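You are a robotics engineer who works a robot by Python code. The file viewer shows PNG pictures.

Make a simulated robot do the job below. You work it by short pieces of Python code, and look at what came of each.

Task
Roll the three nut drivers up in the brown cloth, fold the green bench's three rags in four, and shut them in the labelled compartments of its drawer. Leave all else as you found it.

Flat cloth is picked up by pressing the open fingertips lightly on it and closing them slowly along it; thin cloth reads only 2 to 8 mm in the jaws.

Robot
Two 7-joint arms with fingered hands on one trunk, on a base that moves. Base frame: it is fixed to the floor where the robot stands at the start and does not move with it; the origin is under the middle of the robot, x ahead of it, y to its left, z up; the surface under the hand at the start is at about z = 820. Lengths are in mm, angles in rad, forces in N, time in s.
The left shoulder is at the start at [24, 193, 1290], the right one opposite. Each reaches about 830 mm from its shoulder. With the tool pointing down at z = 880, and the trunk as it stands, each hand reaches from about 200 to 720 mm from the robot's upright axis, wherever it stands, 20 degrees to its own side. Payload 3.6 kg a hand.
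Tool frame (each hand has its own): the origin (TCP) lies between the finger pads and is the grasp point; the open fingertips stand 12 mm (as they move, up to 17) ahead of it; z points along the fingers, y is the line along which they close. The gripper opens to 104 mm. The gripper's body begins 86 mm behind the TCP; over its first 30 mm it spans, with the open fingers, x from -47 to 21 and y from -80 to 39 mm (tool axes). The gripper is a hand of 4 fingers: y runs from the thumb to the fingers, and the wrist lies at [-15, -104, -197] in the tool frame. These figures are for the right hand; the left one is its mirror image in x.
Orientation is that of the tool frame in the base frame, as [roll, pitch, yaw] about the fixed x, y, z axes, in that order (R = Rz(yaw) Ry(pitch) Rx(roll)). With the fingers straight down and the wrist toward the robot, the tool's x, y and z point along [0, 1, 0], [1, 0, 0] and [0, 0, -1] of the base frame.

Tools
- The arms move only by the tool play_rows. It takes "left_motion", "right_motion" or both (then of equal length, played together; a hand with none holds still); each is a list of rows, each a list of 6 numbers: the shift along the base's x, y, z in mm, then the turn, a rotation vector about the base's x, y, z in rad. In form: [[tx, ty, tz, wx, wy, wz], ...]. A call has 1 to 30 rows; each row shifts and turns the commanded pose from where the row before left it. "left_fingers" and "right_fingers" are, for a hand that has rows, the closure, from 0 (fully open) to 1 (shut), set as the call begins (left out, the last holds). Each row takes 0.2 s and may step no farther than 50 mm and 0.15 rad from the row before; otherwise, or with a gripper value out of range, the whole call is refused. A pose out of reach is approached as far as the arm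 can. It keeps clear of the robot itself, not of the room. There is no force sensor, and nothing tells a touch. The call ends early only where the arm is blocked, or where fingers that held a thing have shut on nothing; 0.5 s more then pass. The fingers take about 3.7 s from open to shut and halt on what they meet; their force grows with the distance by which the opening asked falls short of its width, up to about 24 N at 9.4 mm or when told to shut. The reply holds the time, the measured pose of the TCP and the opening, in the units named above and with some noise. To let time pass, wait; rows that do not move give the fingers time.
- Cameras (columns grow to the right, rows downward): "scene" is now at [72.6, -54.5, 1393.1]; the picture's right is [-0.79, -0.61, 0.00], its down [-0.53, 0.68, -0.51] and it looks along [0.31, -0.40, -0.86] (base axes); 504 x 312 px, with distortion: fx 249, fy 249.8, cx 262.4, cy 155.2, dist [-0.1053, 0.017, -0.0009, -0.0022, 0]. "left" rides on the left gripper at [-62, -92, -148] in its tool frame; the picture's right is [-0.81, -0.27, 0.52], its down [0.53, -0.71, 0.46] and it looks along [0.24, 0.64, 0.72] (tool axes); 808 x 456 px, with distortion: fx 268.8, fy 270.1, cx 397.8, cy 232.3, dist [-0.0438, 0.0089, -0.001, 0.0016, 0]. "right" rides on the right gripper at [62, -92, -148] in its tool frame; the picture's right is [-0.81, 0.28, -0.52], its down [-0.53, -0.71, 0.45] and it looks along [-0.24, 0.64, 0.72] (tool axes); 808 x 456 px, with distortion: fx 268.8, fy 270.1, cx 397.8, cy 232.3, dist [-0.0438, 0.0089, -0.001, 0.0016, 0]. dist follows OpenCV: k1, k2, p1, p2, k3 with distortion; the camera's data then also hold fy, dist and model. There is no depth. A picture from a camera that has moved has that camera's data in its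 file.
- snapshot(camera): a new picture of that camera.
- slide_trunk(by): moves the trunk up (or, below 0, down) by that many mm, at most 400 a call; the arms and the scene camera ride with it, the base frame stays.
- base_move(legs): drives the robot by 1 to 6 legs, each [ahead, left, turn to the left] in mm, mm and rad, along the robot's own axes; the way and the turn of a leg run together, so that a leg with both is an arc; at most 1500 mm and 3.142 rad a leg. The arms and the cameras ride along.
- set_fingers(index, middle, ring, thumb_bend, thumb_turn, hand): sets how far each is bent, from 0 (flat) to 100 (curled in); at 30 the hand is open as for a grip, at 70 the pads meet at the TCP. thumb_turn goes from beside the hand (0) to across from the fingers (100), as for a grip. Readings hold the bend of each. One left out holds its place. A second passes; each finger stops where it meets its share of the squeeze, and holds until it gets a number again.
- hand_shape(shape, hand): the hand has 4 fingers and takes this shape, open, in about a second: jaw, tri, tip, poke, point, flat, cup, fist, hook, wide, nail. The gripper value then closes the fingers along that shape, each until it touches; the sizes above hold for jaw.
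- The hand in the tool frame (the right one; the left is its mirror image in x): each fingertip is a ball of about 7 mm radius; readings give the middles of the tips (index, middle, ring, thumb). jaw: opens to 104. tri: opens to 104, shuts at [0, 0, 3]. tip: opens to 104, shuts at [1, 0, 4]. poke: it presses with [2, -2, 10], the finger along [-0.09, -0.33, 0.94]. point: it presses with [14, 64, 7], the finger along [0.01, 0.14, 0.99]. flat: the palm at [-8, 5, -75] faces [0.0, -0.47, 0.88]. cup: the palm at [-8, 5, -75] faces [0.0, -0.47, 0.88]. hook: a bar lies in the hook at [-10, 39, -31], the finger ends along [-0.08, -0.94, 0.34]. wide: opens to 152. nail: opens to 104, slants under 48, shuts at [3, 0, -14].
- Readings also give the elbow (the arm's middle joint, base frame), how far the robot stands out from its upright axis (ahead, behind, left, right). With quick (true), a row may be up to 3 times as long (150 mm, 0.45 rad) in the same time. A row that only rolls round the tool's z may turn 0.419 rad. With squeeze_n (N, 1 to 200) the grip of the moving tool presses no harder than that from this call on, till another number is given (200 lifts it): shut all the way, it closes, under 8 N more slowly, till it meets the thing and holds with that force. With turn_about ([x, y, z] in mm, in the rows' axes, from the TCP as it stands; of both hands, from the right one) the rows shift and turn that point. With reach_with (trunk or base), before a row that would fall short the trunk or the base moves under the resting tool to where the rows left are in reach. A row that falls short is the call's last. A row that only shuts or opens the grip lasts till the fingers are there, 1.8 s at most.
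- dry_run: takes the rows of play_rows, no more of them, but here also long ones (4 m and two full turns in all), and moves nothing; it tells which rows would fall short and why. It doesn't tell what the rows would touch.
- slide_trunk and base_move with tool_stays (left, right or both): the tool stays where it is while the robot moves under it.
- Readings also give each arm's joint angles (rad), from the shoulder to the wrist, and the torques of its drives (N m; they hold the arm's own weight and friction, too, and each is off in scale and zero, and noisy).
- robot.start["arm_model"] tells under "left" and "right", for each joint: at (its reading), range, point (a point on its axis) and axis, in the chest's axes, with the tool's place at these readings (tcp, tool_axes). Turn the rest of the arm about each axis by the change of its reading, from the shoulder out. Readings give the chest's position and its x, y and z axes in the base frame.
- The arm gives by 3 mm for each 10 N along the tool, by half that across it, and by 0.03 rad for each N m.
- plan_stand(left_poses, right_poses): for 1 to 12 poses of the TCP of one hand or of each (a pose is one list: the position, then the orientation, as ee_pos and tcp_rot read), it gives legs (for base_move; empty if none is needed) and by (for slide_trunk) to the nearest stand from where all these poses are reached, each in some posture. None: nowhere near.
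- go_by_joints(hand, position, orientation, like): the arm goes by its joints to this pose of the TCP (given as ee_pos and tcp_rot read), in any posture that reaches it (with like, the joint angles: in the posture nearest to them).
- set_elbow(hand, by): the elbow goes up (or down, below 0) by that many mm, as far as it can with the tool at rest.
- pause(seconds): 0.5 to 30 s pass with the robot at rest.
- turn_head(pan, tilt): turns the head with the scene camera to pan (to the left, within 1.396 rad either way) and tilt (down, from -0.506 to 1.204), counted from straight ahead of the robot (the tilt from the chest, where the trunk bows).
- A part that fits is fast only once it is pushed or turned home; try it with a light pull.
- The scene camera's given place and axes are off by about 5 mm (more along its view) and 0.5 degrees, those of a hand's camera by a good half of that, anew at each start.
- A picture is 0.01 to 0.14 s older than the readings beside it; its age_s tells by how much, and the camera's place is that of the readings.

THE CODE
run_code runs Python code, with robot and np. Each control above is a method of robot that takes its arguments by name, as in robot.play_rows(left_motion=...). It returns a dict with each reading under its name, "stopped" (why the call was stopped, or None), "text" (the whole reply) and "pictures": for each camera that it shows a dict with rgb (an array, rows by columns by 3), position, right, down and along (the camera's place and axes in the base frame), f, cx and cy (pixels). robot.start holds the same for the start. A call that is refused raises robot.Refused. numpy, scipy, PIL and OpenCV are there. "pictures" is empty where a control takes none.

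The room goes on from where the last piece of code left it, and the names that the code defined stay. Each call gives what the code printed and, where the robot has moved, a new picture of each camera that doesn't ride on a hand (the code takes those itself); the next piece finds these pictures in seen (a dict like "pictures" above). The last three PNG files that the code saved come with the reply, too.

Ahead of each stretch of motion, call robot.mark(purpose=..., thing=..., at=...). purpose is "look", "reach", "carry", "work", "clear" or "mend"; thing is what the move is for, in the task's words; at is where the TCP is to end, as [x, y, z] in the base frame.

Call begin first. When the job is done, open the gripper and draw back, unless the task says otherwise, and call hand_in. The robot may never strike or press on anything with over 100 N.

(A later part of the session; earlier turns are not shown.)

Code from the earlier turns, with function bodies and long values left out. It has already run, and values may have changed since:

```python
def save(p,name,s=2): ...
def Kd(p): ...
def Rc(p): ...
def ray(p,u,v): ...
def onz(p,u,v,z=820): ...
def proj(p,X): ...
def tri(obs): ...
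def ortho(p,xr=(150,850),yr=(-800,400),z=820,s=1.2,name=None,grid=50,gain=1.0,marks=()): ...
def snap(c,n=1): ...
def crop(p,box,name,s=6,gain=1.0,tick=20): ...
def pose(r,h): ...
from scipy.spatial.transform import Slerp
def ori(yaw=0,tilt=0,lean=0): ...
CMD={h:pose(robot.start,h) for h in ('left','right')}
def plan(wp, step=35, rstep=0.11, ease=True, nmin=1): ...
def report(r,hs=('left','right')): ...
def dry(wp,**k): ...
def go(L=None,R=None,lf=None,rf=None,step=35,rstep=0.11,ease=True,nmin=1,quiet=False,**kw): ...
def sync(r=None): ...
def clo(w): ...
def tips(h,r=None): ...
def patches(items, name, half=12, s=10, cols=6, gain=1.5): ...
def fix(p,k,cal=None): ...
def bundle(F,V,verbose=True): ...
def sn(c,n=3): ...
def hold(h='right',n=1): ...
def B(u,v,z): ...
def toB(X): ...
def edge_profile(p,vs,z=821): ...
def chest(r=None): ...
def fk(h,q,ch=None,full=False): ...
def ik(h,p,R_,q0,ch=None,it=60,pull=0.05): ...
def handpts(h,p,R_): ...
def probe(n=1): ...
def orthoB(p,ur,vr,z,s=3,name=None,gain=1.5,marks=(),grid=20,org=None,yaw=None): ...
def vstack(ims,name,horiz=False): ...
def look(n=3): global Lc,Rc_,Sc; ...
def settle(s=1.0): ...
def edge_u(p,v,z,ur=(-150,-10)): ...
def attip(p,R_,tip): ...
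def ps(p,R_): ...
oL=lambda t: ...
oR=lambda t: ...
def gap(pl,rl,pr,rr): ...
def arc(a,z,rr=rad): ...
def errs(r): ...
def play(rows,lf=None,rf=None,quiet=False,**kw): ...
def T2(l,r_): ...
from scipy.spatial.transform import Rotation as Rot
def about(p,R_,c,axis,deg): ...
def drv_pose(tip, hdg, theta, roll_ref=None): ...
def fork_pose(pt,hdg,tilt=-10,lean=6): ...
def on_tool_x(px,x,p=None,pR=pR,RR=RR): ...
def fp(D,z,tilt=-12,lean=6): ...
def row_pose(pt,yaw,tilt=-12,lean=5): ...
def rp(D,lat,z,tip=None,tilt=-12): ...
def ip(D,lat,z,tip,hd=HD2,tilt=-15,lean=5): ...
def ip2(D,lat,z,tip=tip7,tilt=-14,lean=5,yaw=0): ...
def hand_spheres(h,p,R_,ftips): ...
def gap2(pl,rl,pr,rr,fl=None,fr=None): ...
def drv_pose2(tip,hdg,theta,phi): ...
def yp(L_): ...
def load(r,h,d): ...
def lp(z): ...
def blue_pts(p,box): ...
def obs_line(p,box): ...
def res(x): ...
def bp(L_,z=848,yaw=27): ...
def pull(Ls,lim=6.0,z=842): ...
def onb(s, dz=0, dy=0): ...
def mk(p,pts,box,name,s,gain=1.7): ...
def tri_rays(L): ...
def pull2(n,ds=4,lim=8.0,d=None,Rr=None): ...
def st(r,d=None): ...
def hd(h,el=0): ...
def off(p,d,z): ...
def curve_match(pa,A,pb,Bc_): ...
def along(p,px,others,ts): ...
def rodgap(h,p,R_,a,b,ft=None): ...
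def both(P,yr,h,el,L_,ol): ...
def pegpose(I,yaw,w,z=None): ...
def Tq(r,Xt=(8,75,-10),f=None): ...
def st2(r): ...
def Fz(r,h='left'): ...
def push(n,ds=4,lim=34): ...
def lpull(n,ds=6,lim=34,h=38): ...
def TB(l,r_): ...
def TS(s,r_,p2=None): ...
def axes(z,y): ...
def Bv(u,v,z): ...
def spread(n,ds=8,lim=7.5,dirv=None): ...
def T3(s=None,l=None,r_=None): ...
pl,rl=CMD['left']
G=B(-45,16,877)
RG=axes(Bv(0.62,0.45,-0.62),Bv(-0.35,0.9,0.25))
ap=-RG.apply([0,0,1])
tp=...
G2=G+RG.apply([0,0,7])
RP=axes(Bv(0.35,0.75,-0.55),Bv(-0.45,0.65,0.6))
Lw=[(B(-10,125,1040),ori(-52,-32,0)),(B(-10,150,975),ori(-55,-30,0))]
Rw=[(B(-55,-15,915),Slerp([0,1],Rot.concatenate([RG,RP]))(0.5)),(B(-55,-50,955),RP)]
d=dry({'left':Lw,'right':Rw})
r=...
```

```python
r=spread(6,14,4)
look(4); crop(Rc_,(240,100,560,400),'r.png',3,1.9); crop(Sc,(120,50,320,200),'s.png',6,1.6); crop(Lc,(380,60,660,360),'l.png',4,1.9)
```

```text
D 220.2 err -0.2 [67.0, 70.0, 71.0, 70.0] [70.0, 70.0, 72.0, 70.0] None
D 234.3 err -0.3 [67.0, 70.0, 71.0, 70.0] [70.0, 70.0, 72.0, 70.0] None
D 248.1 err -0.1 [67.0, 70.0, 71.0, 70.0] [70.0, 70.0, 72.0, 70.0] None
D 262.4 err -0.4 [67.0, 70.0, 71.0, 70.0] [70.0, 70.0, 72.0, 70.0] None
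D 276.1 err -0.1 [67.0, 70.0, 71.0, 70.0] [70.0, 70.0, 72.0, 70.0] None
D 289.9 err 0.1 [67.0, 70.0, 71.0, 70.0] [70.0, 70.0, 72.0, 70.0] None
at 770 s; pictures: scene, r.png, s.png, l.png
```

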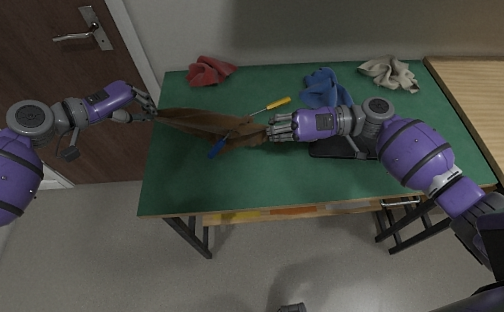

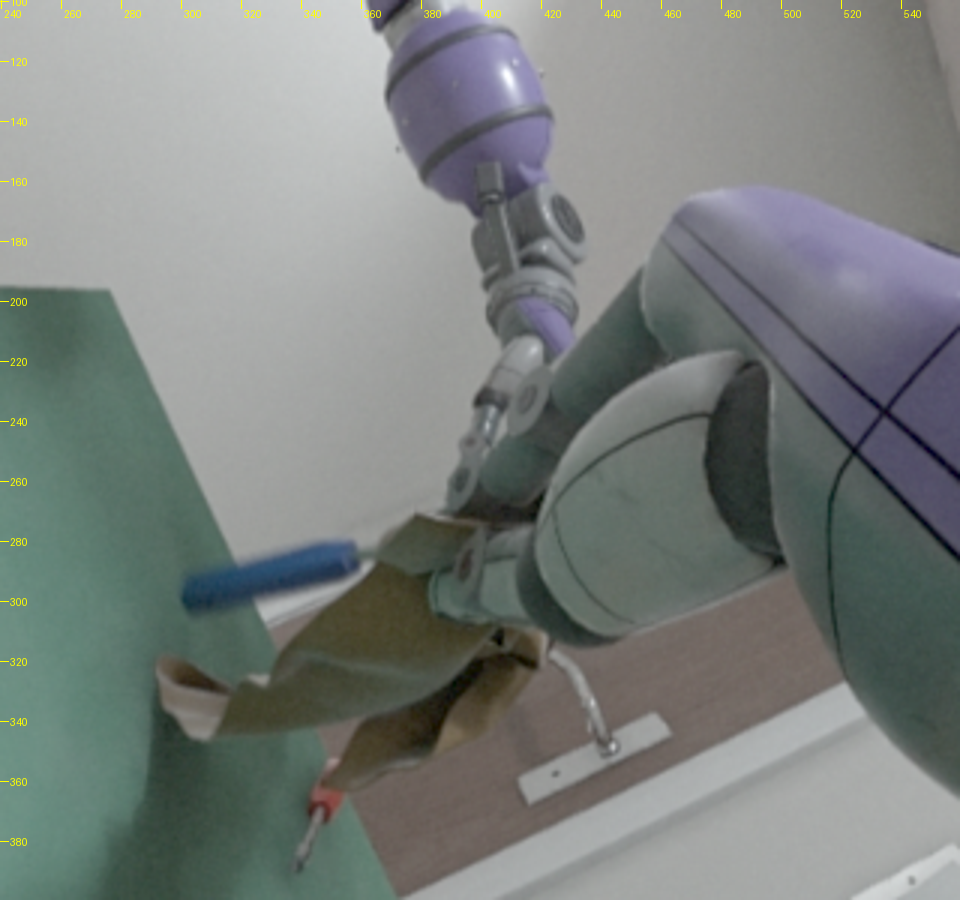

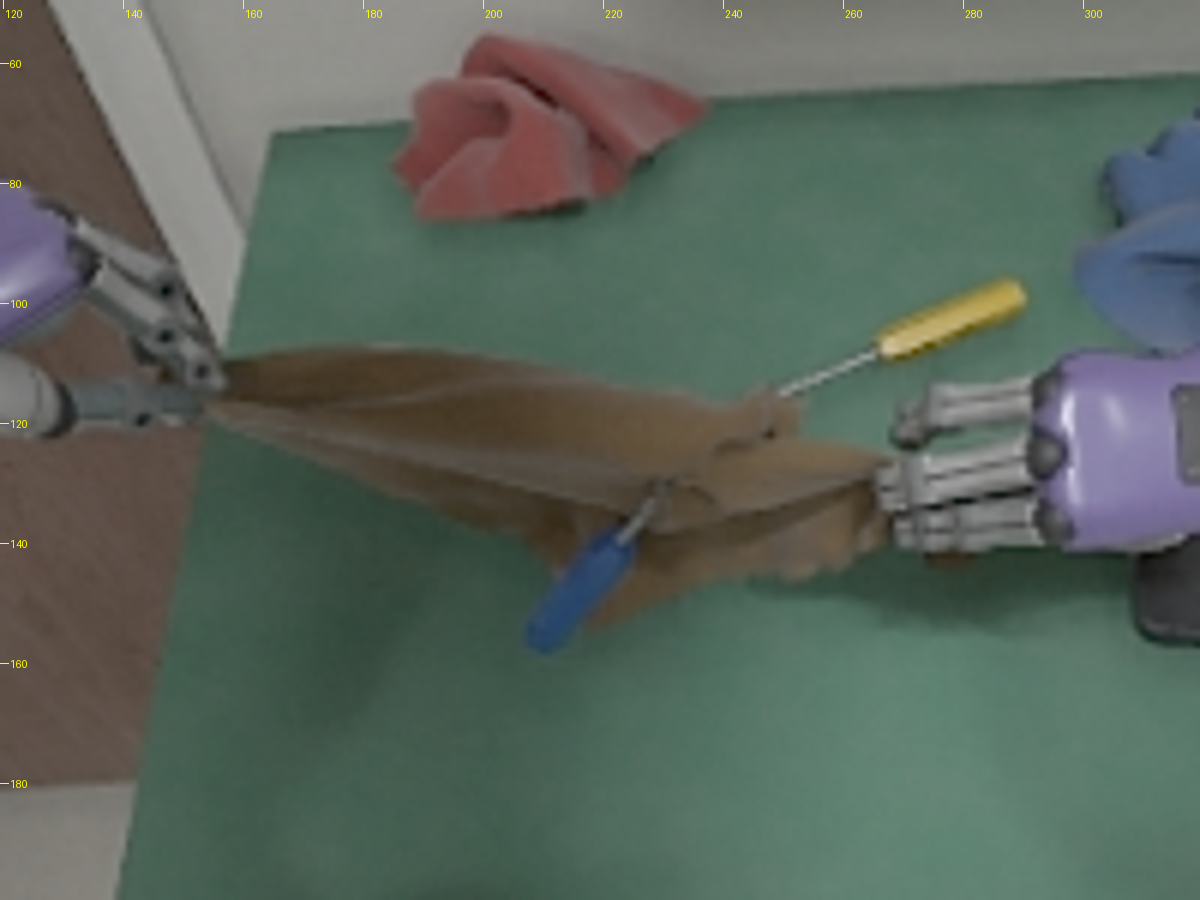

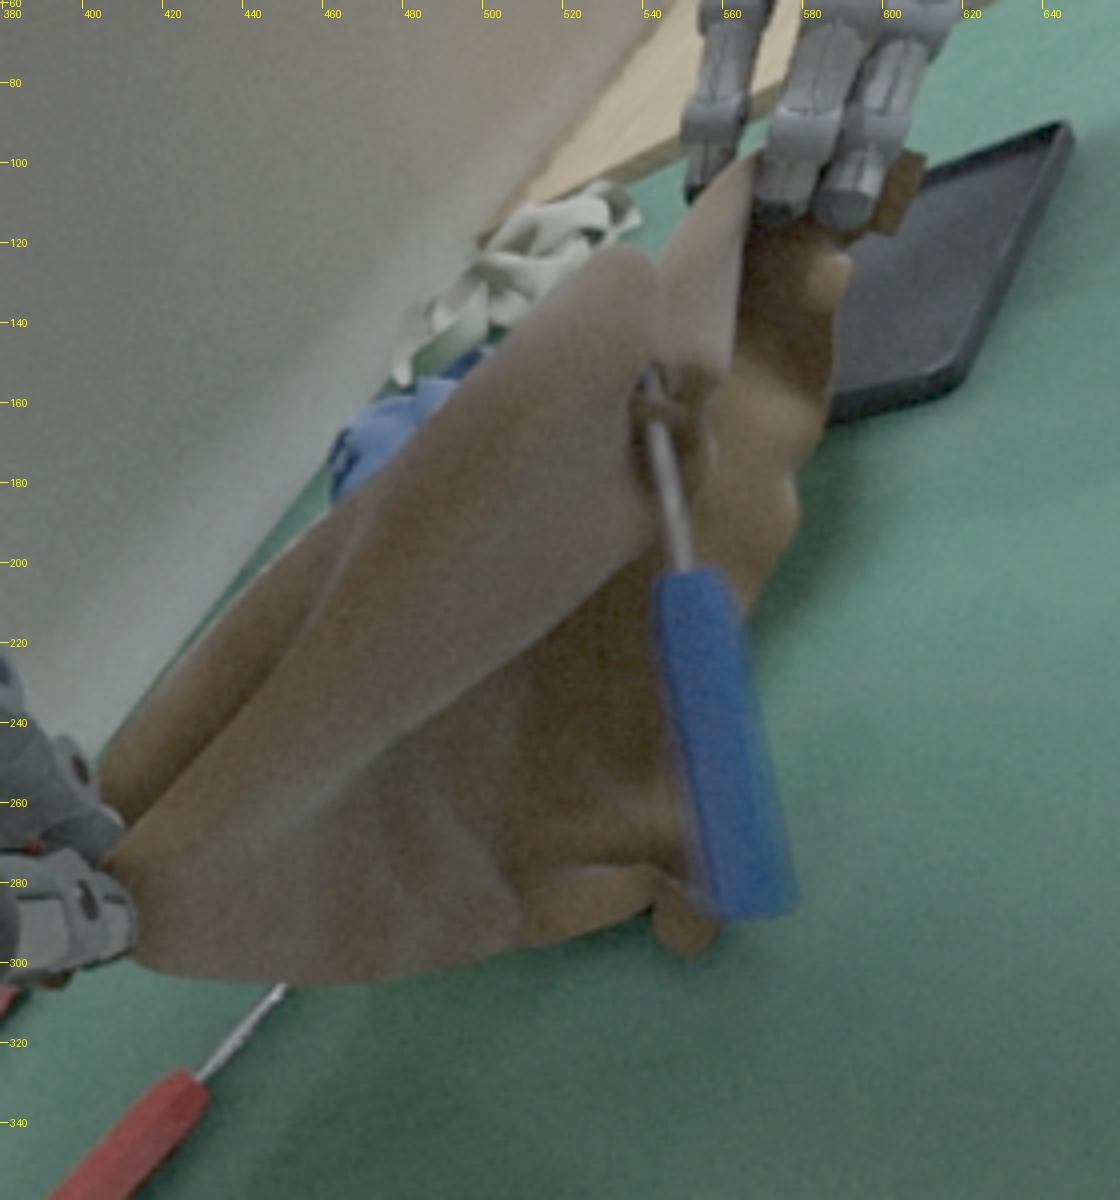

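```python
r=spread(5,14,4)
look(4); crop(Rc_,(240,100,560,400),'r.png',3,1.9); crop(Sc,(120,50,320,200),'s.png',6,1.6); crop(Lc,(380,40,680,340),'l.png',4,1.9)
```

```text
D 303.3 err 0.7 [67.0, 70.0, 71.0, 70.0] [70.0, 70.0, 72.0, 70.0] None
D 315.5 err 2.5 [67.0, 70.0, 71.0, 70.0] [70.0, 70.0, 72.0, 70.0] None
D 327.7 err 4.3 [66.0, 70.0, 71.0, 70.0] [70.0, 68.0, 72.0, 70.0] None
at 775 s; pictures: scene, r.png, s.png, l.png
```

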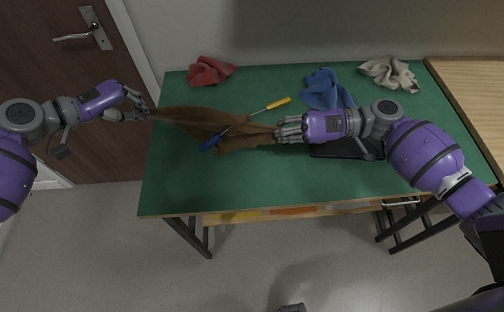

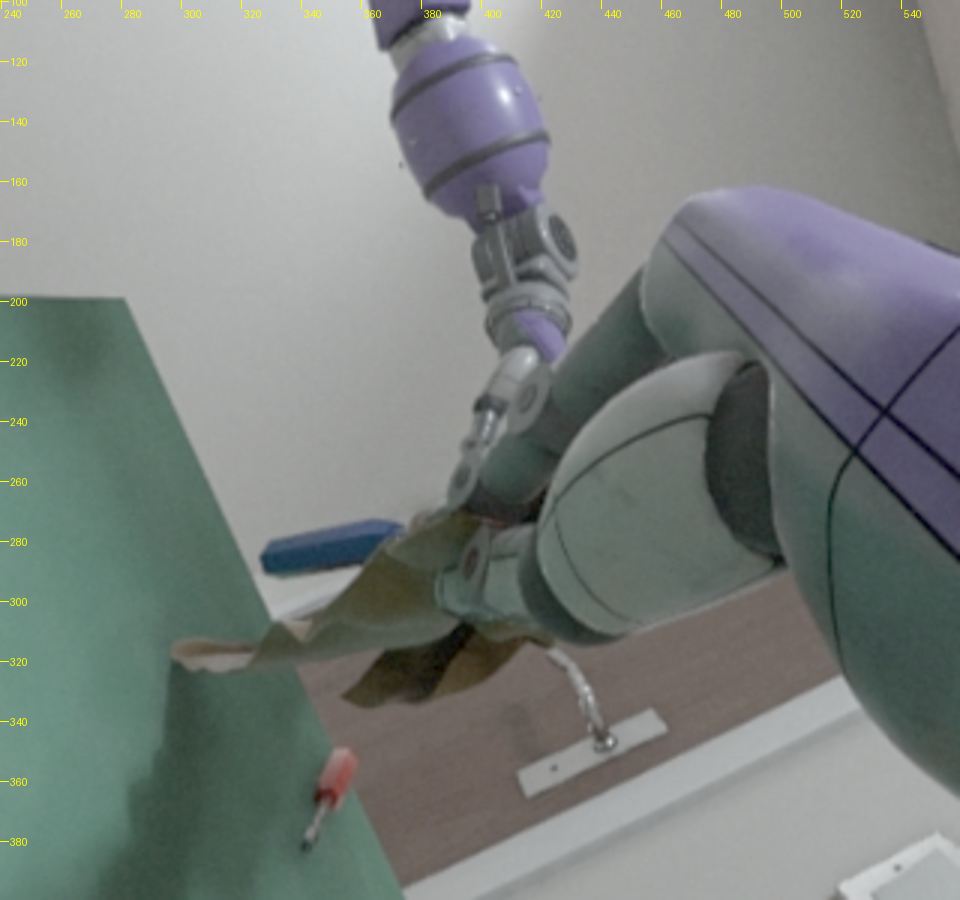

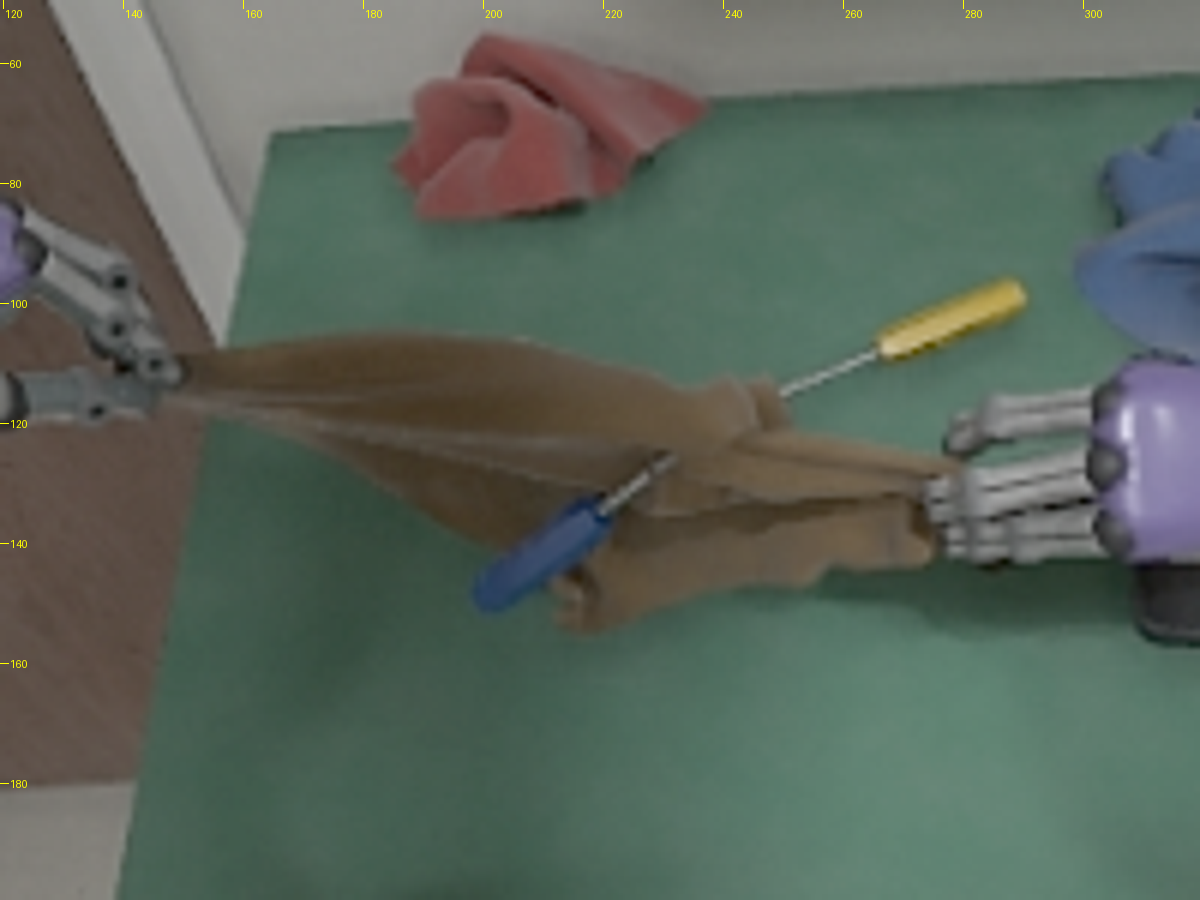

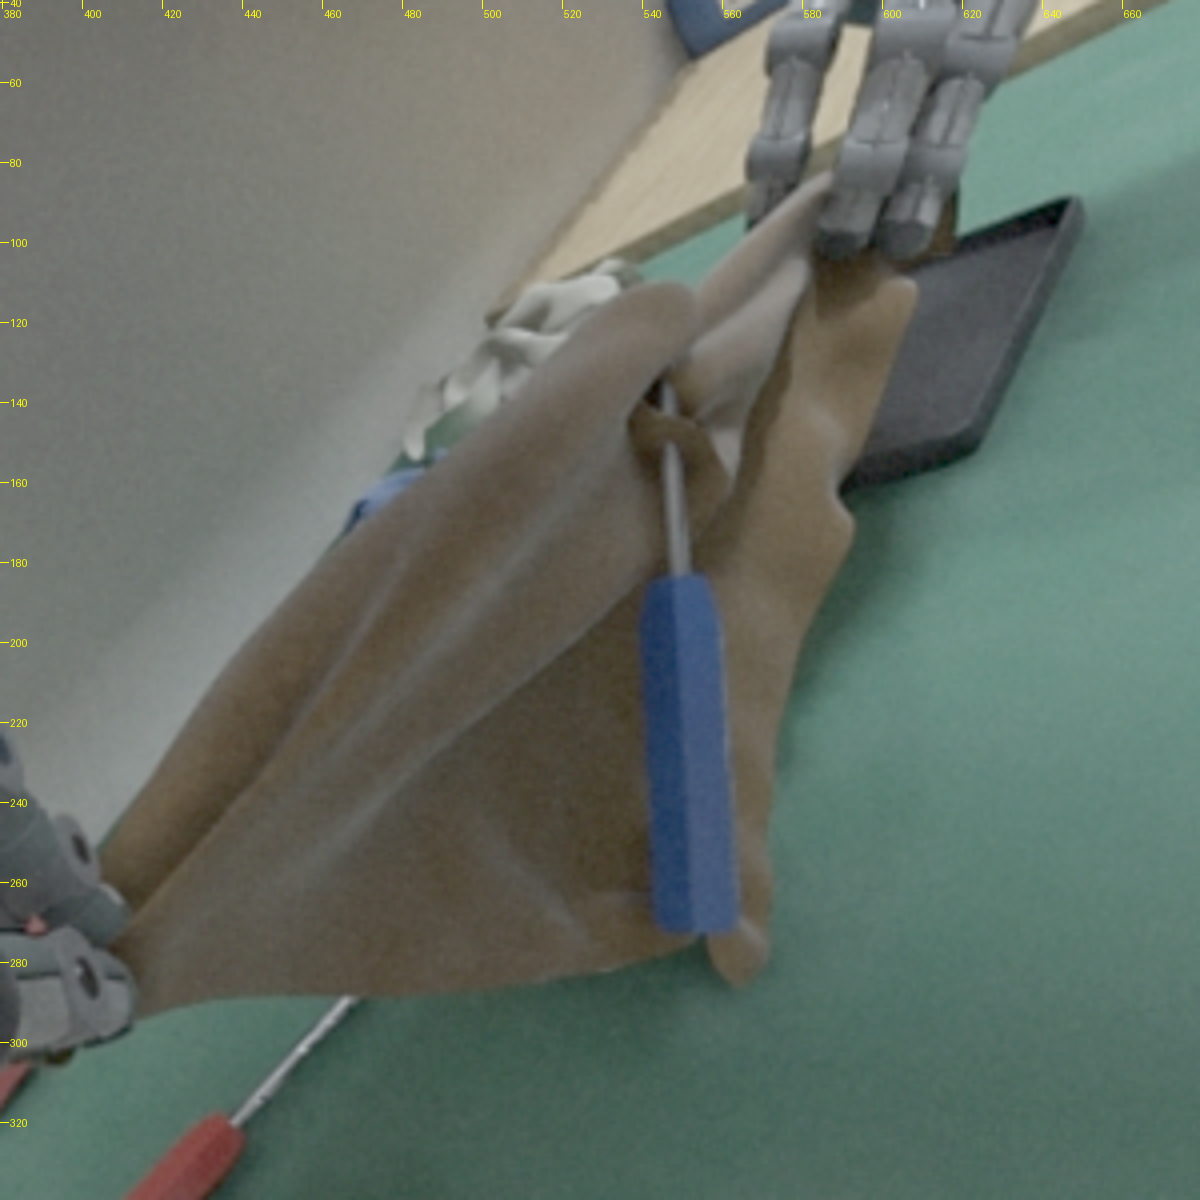

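```python
print('K2',T3((251,116),None,(354,332)),'K1',T3((215,153),(565,285),(297,317)),'butt',T3((200,149),(553,272),(327,286)), 'stitch',T3((229,127),(547,146),None))
pl,rl=CMD['left']; pr,rr=CMD['right']; print(toB(pl),toB(pr))
RQ=axes(Bv(0.25,0.5,-0.82),Bv(-0.35,0.85,0.4))
Lw=[(B(10,200,945),rl),(B(-15,195,905),ori(-55,-22,0)),(B(-45,190,880),ori(-55,-18,0))]
Rw=[(B(-55,-105,925),rr),(B(-85,-100,885),Slerp([0,1],Rot.concatenate([rr,RQ]))(0.6)),(B(-125,-92,860),RQ)]
print([ round(np.linalg.norm(a[0]-b[0])) for a,b in zip(Lw,Rw)])
d=dry({'left':Lw,'right':Rw})
if 'every row' in d['text']:
    robot.mark(purpose='work',thing='brown cloth',at=Rw[-1][0].tolist())
    r=go(L=Lw,R=Rw,step=16,rstep=0.08)
    look(4); save(Rc_,'r.png',2); orthoB(Sc,(-220,180),(-200,260),825,2.5,'s.png',1.5); crop(Lc,(360,0,760,400),'l.png',3,1.9)
```

```text
K2 (array([  3., -41., 909.]), array([23.8, 23.8]), 263) K1 (array([-19.,  62., 819.]), array([3.2, 0.4, 3.4]), 222) butt (array([-33.,  91., 866.]), array([1.9, 3.2, 4.7]), 170) stitch (array([-40.,   5., 958.]), array([0., 0.]), 212)
[  3.76391994 211.1729775  981.11729775] [ -68.76391994 -111.1729775   948.88270225]
[312, 304, 294]
dry 6 every row is in reach
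left fingertips at the last pose, as now bent (base frame): [[466.0, 171.0, 877.0], [477.0, 184.0, 876.0], [489.0, 198.0, 879.0], [462.0, 184.0, 875.0]]
right fingertips at the last pose, as now bent (base frame): [[347.0, -85.0, 856.0], [361.0, -80.0, 861.0], [379.0, -88.0, 871.0], [358.0, -92.0, 855.0]]
left pos [466.  182.2 879.2] err [-1.4  0.6 -0.8] rerr [ 0.1 -0.3  0.4] w 0.0 bend [66.0, 70.0, 71.0, 70.0, 100.0] elbow [116.0, 409.0, 1095.0]
right pos [353.  -89.  860.3] err [ 0.8 -1.   0.3] rerr [-0.1  0.1  0.1] w 0.0 bend [70.0, 68.0, 72.0, 70.0, 100.0] elbow [79.0, -393.0, 1062.0]
["left joints allow a turn about the tool's z of: [2.443, -0.175]", "right joints allow a turn about the tool's z of: [2.269, -3.84]"]
at 778 s; pictures: scene, r.png, s.png, l.png
```

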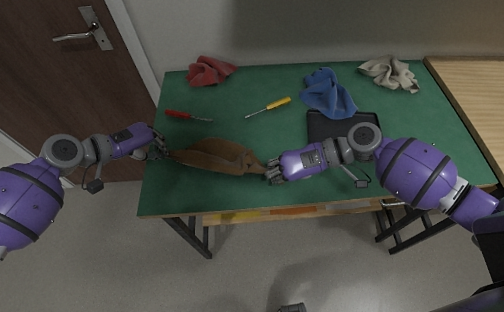

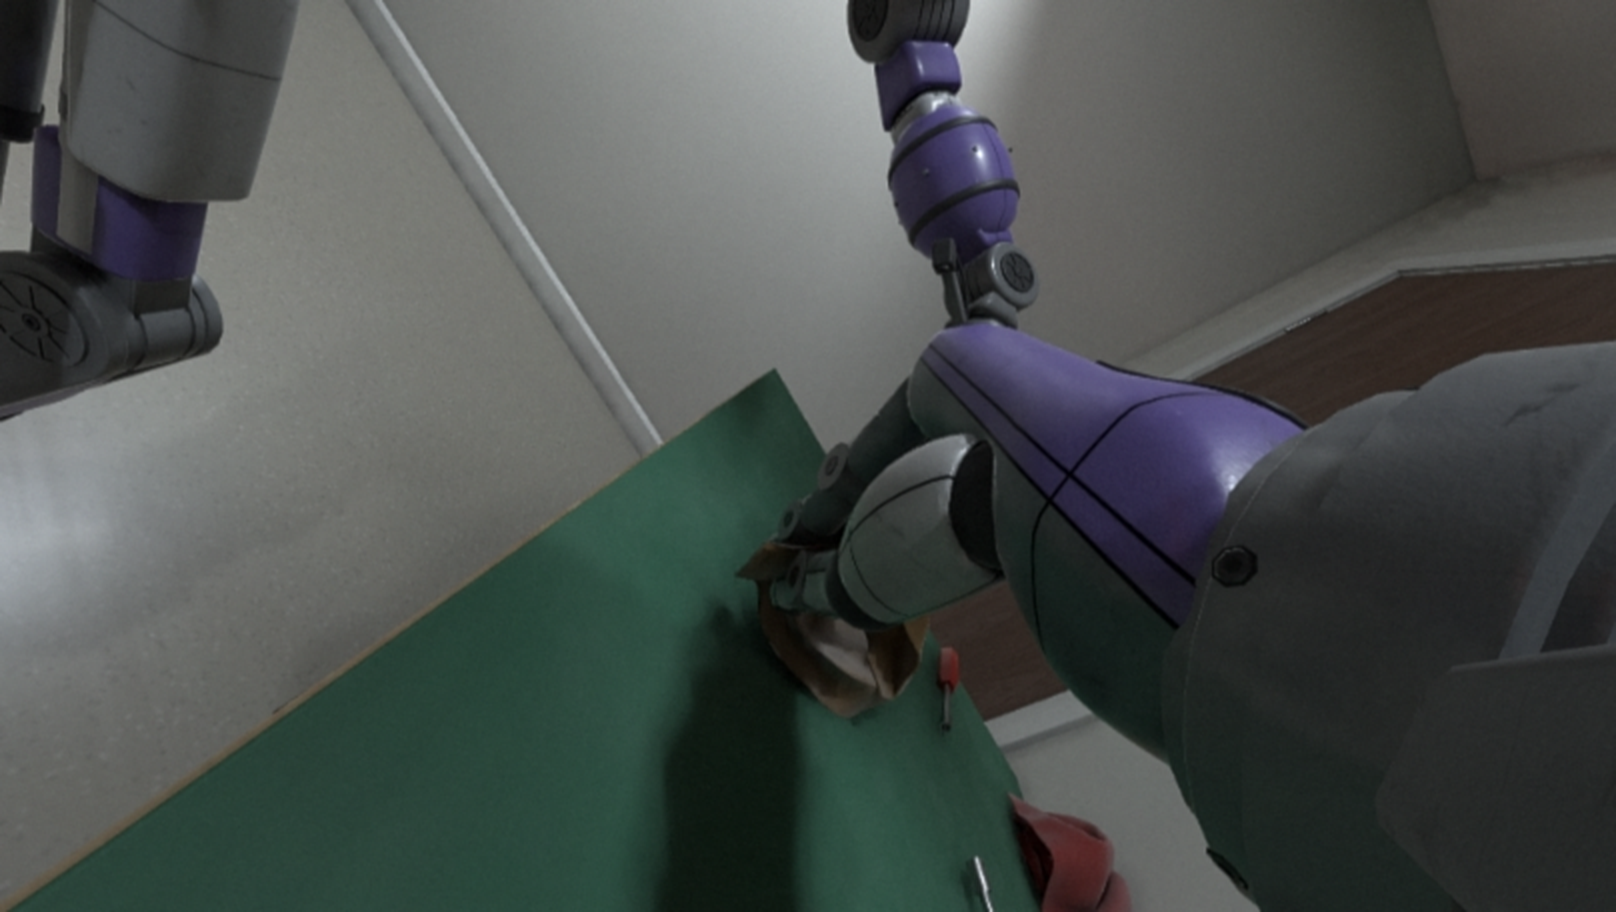

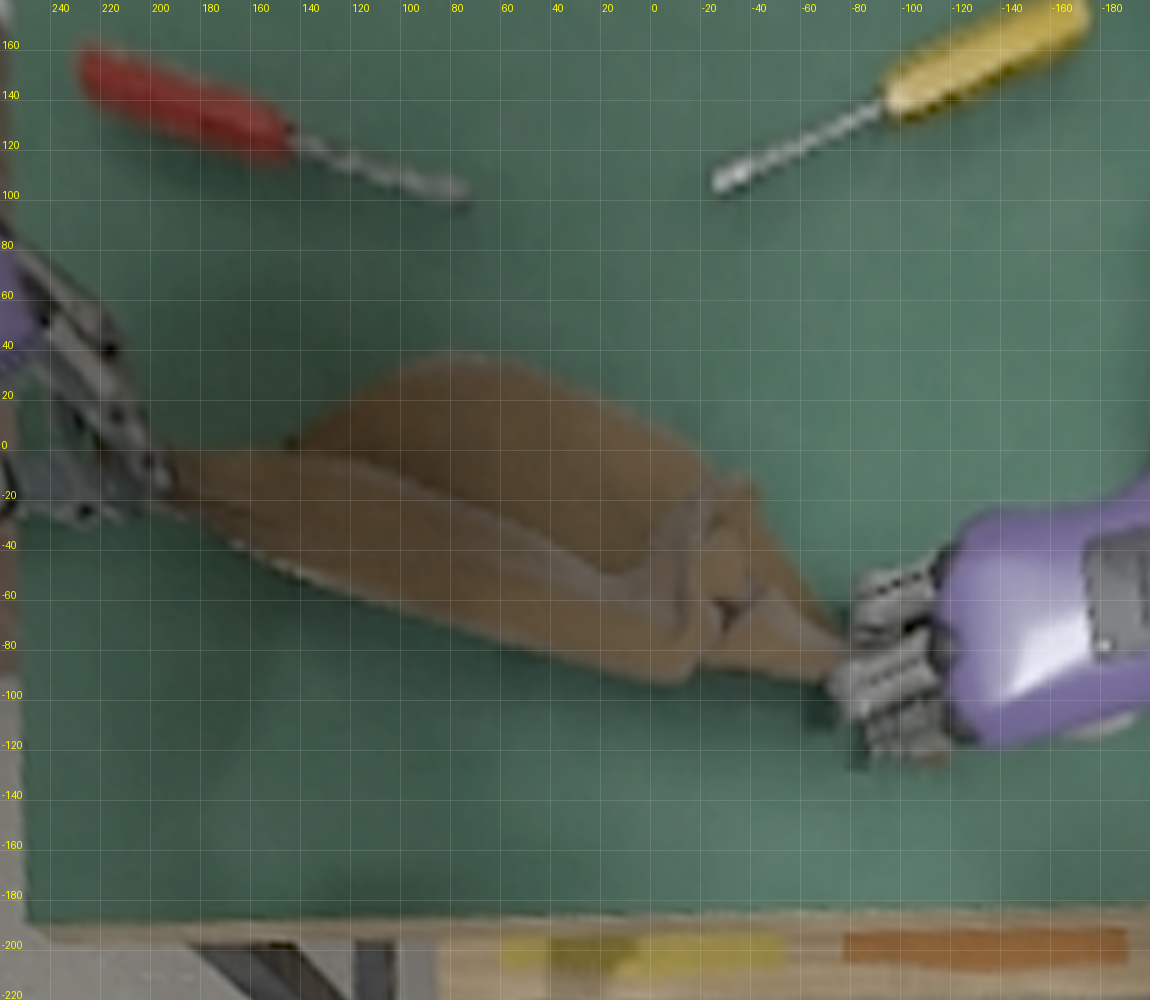

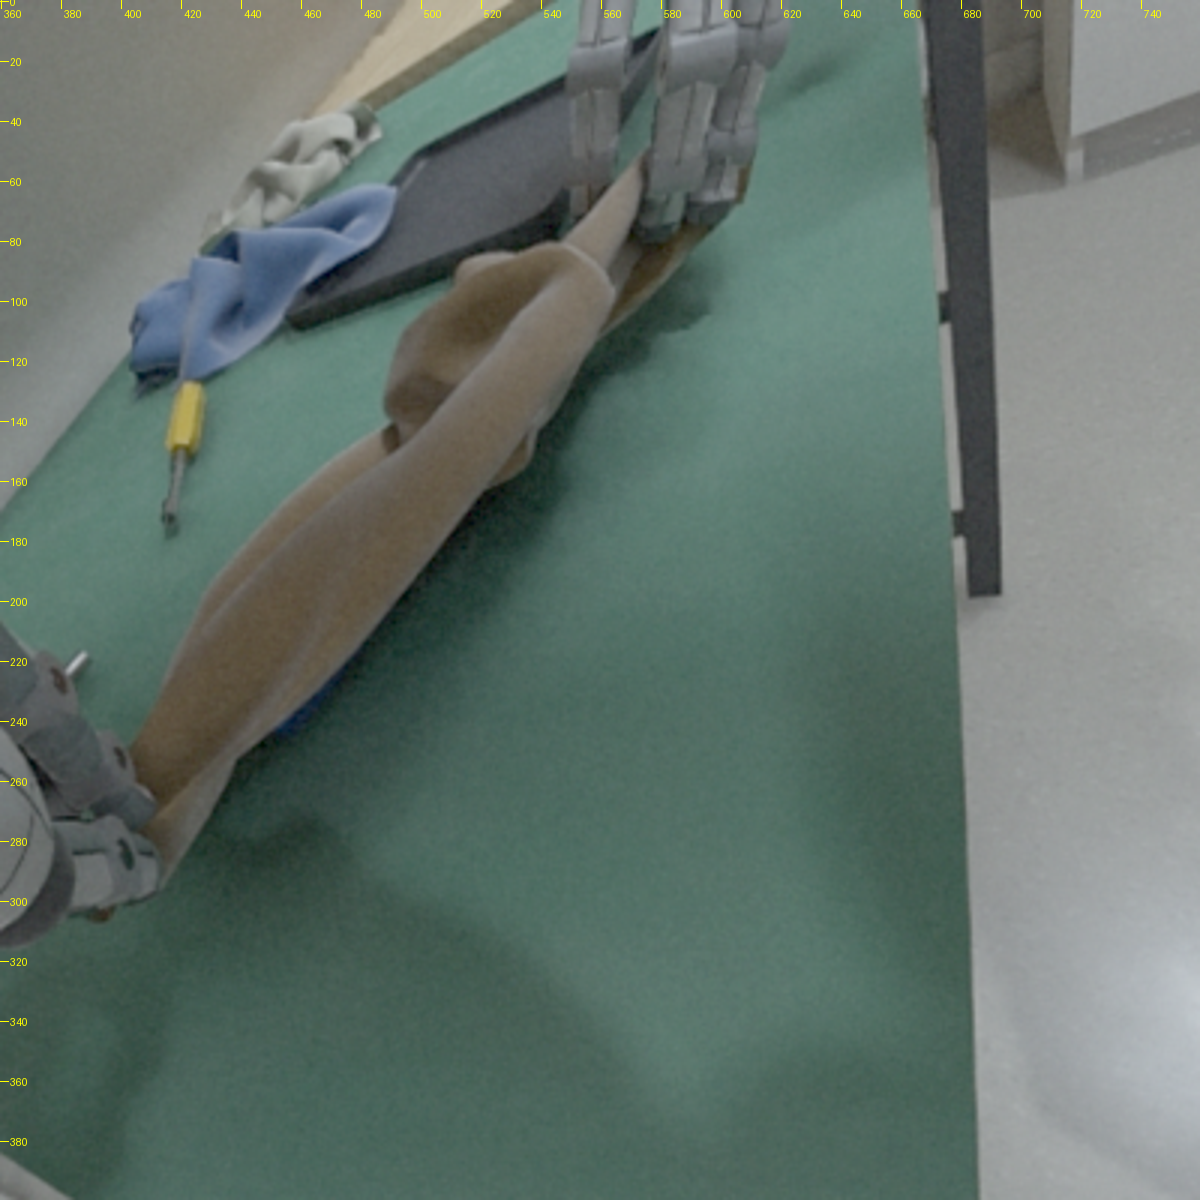

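```python
pr,rr=CMD['right']
robot.mark(purpose='reach',thing='corner of the brown cloth',at=B(-30,-40,850).tolist())
r=go(R=[(pr-8*rr.apply([0,0,1]),rr)],step=3,rf=clo(66),quiet=True,ease=False)
r=go(R=[(pr+Bv(-8,-25,45),rr),(B(-50,-85,925),ori(55,-8,0))],step=28,rstep=0.12)
look(5); crop(Rc_,(130,100,480,420),'r.png',4,1.9); orthoB(Sc,(-180,100),(-160,220),828,3,'s.png',1.6); crop(Lc,(380,0,680,320),'l.png',4,1.9)
```

```text
right pos [428.9 -91.6 926.2] err [ 1.4 -1.   1.2] rerr [-0.1  0.4 -0. ] w 68.6 bend [44.0, 44.0, 44.0, 43.0, 99.0] elbow [144.0, -390.0, 1092.0]
["right joints allow a turn about the tool's z of: [2.443, -2.967]"]
at 782 s; pictures: scene, r.png, s.png, l.png
```

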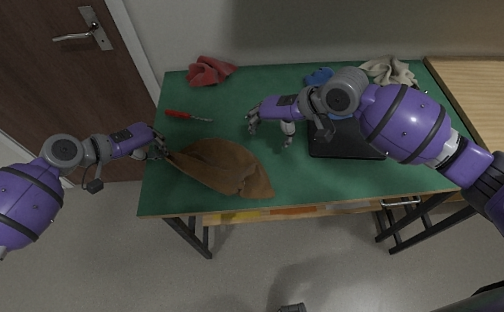

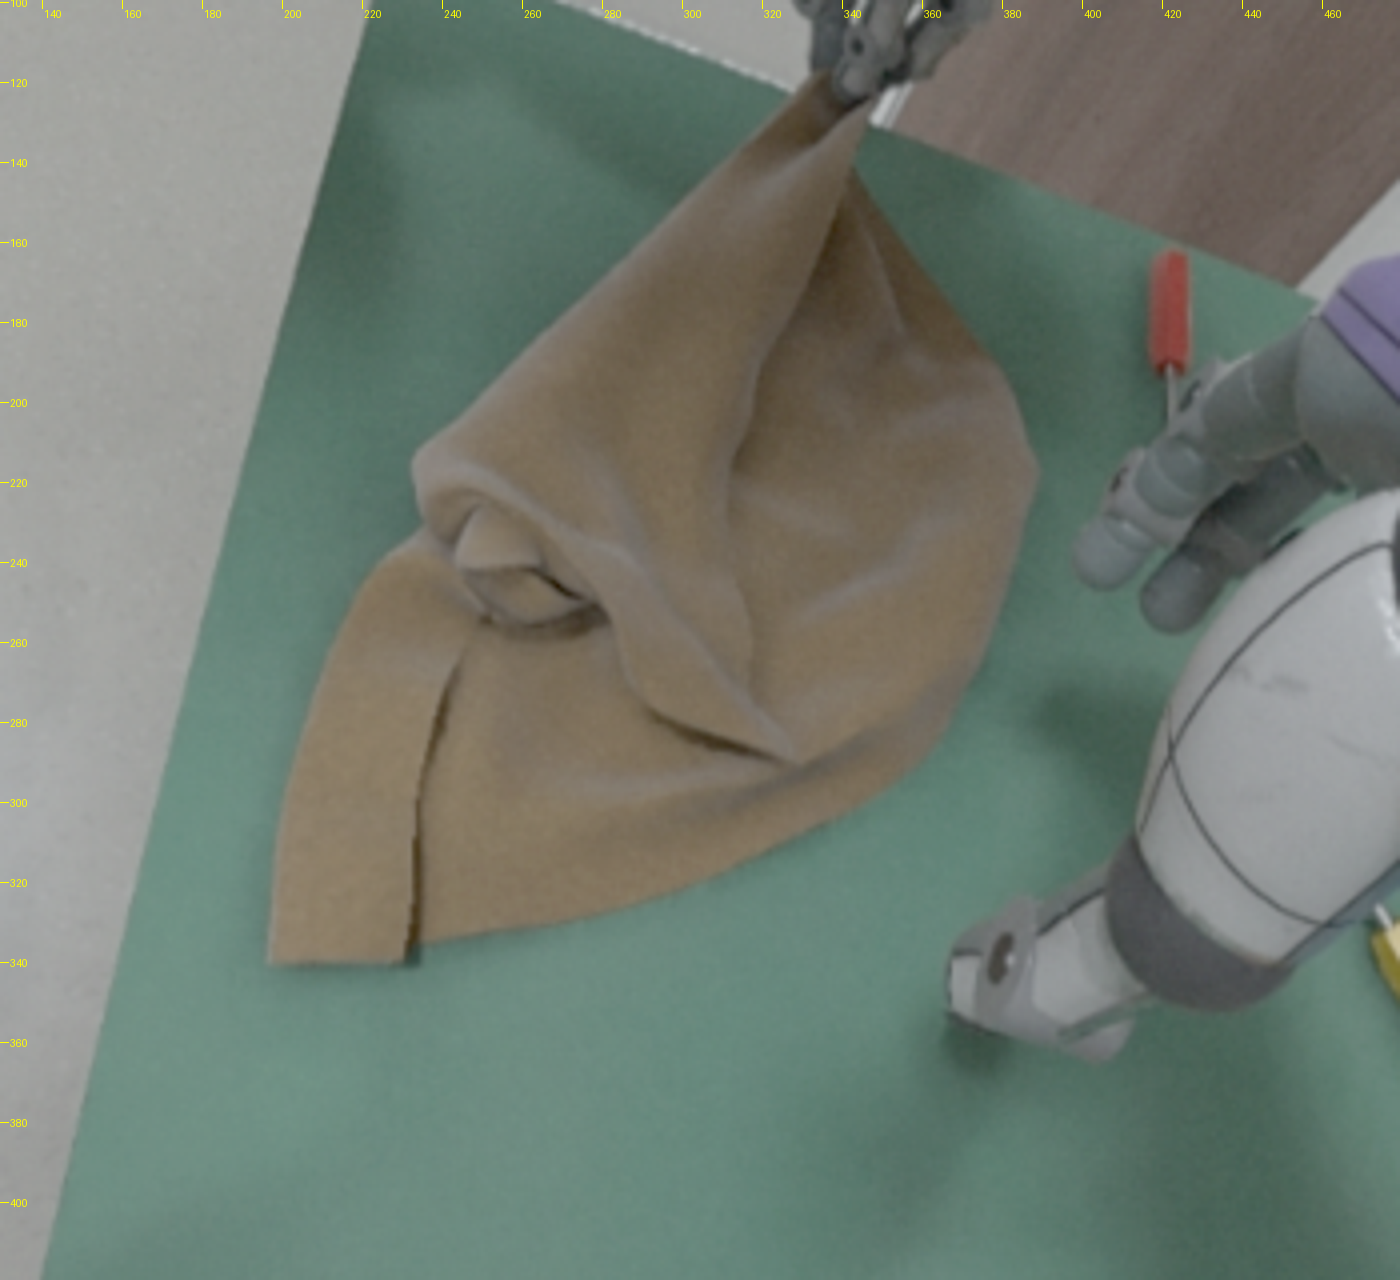

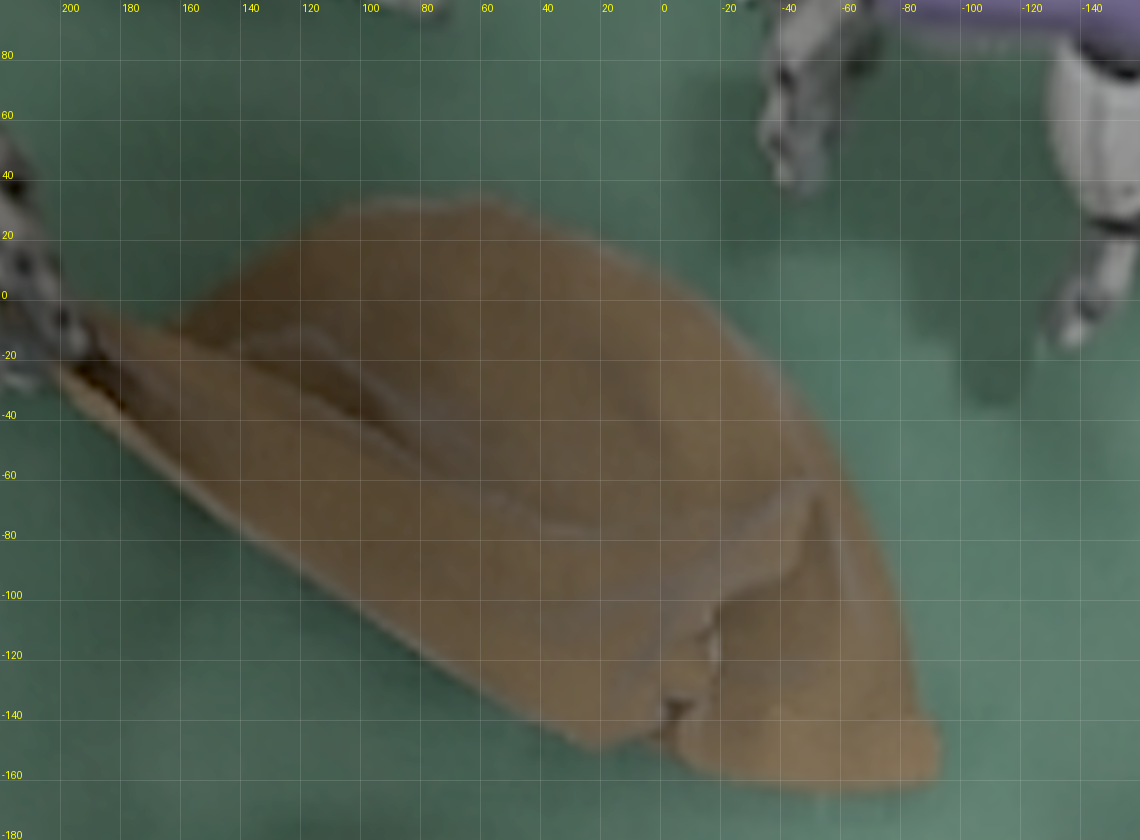

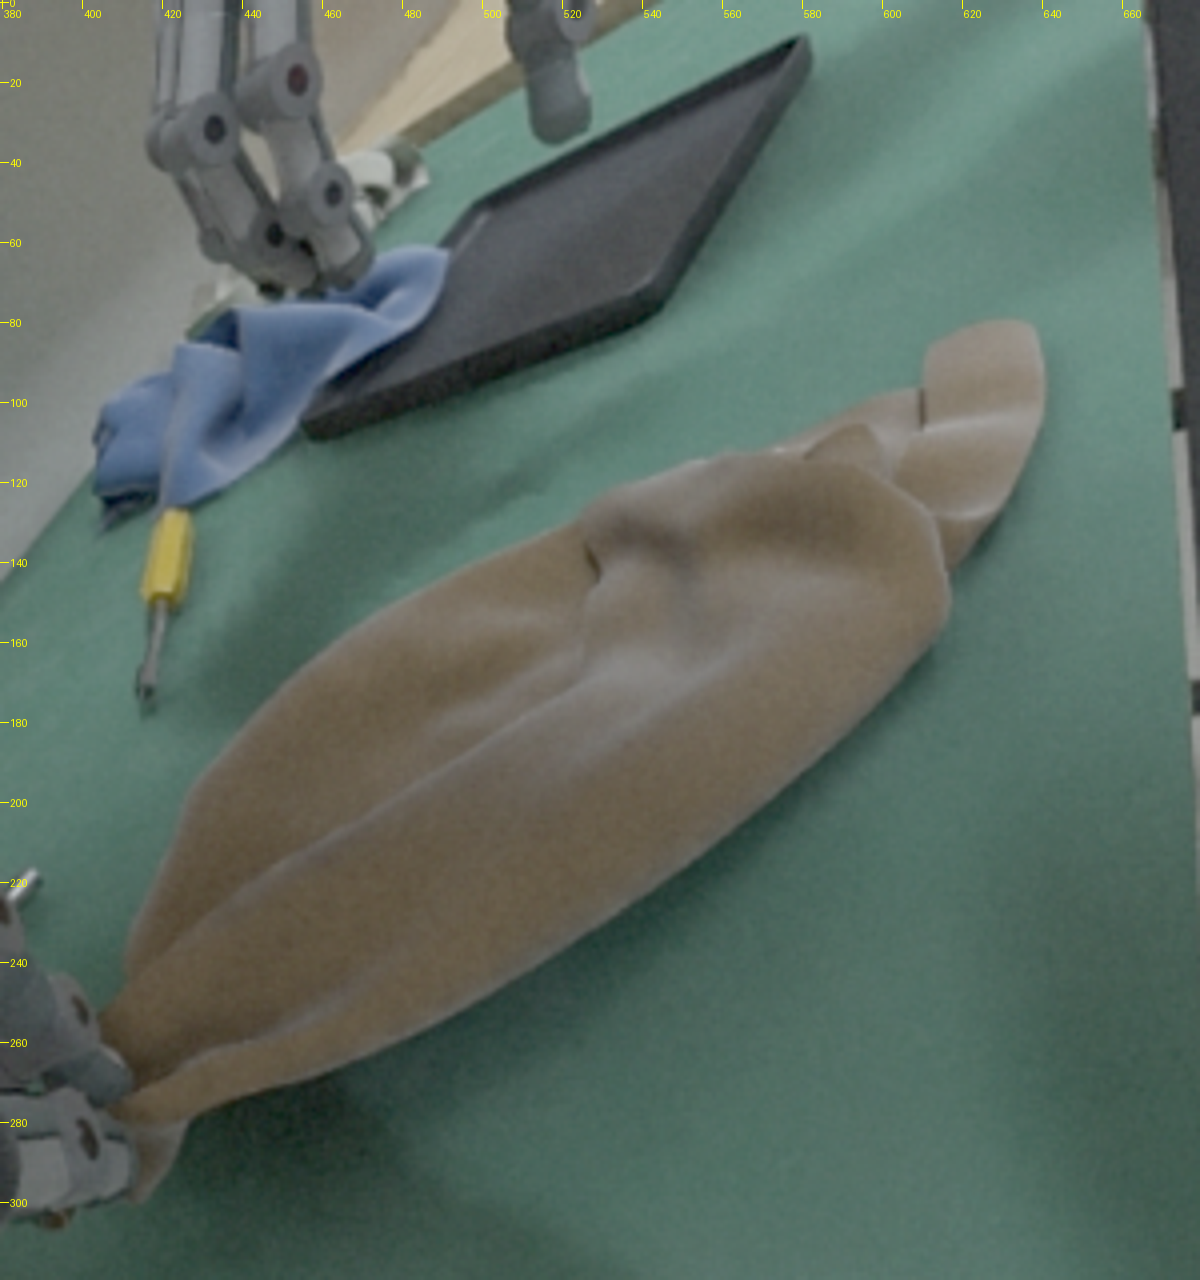

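```python
print(T3(None,(524,128),(328,290)),T3(None,(526,136),(318,275)),T3(None,(554,114),(292,276)),T3(None,(611,86),(231,341)),T3(None,(636,80),(197,341)),T3(None,(616,150),(233,215)),T3(None,(595,106),(243,238)))
look(8)
crop(Rc_,(215,195,345,305),'r.png',9,2.0); orthoB(Rc_,(-180,60),(-110,130),832,5,'s.png',1.9); crop(Lc,(500,70,650,180),'l.png',8,2.0)
```

```text
(array([-62., -52., 835.]), array([1.8, 1.8]), 246) (array([-69., -35., 833.]), array([3.2, 3.2]), 231) (array([-98., -45., 844.]), array([1.9, 1.9]), 243) (array([-139.,  -95.,  830.]), array([0.8, 0.8]), 304) (array([-159.,  -93.,  828.]), array([1.4, 1.4]), 310) (array([-150.,   19.,  831.]), array([0.7, 0.7]), 206) (array([-139.,  -19.,  853.]), array([3.1, 3.1]), 230)
at 782 s; pictures: r.png, s.png, l.png
```

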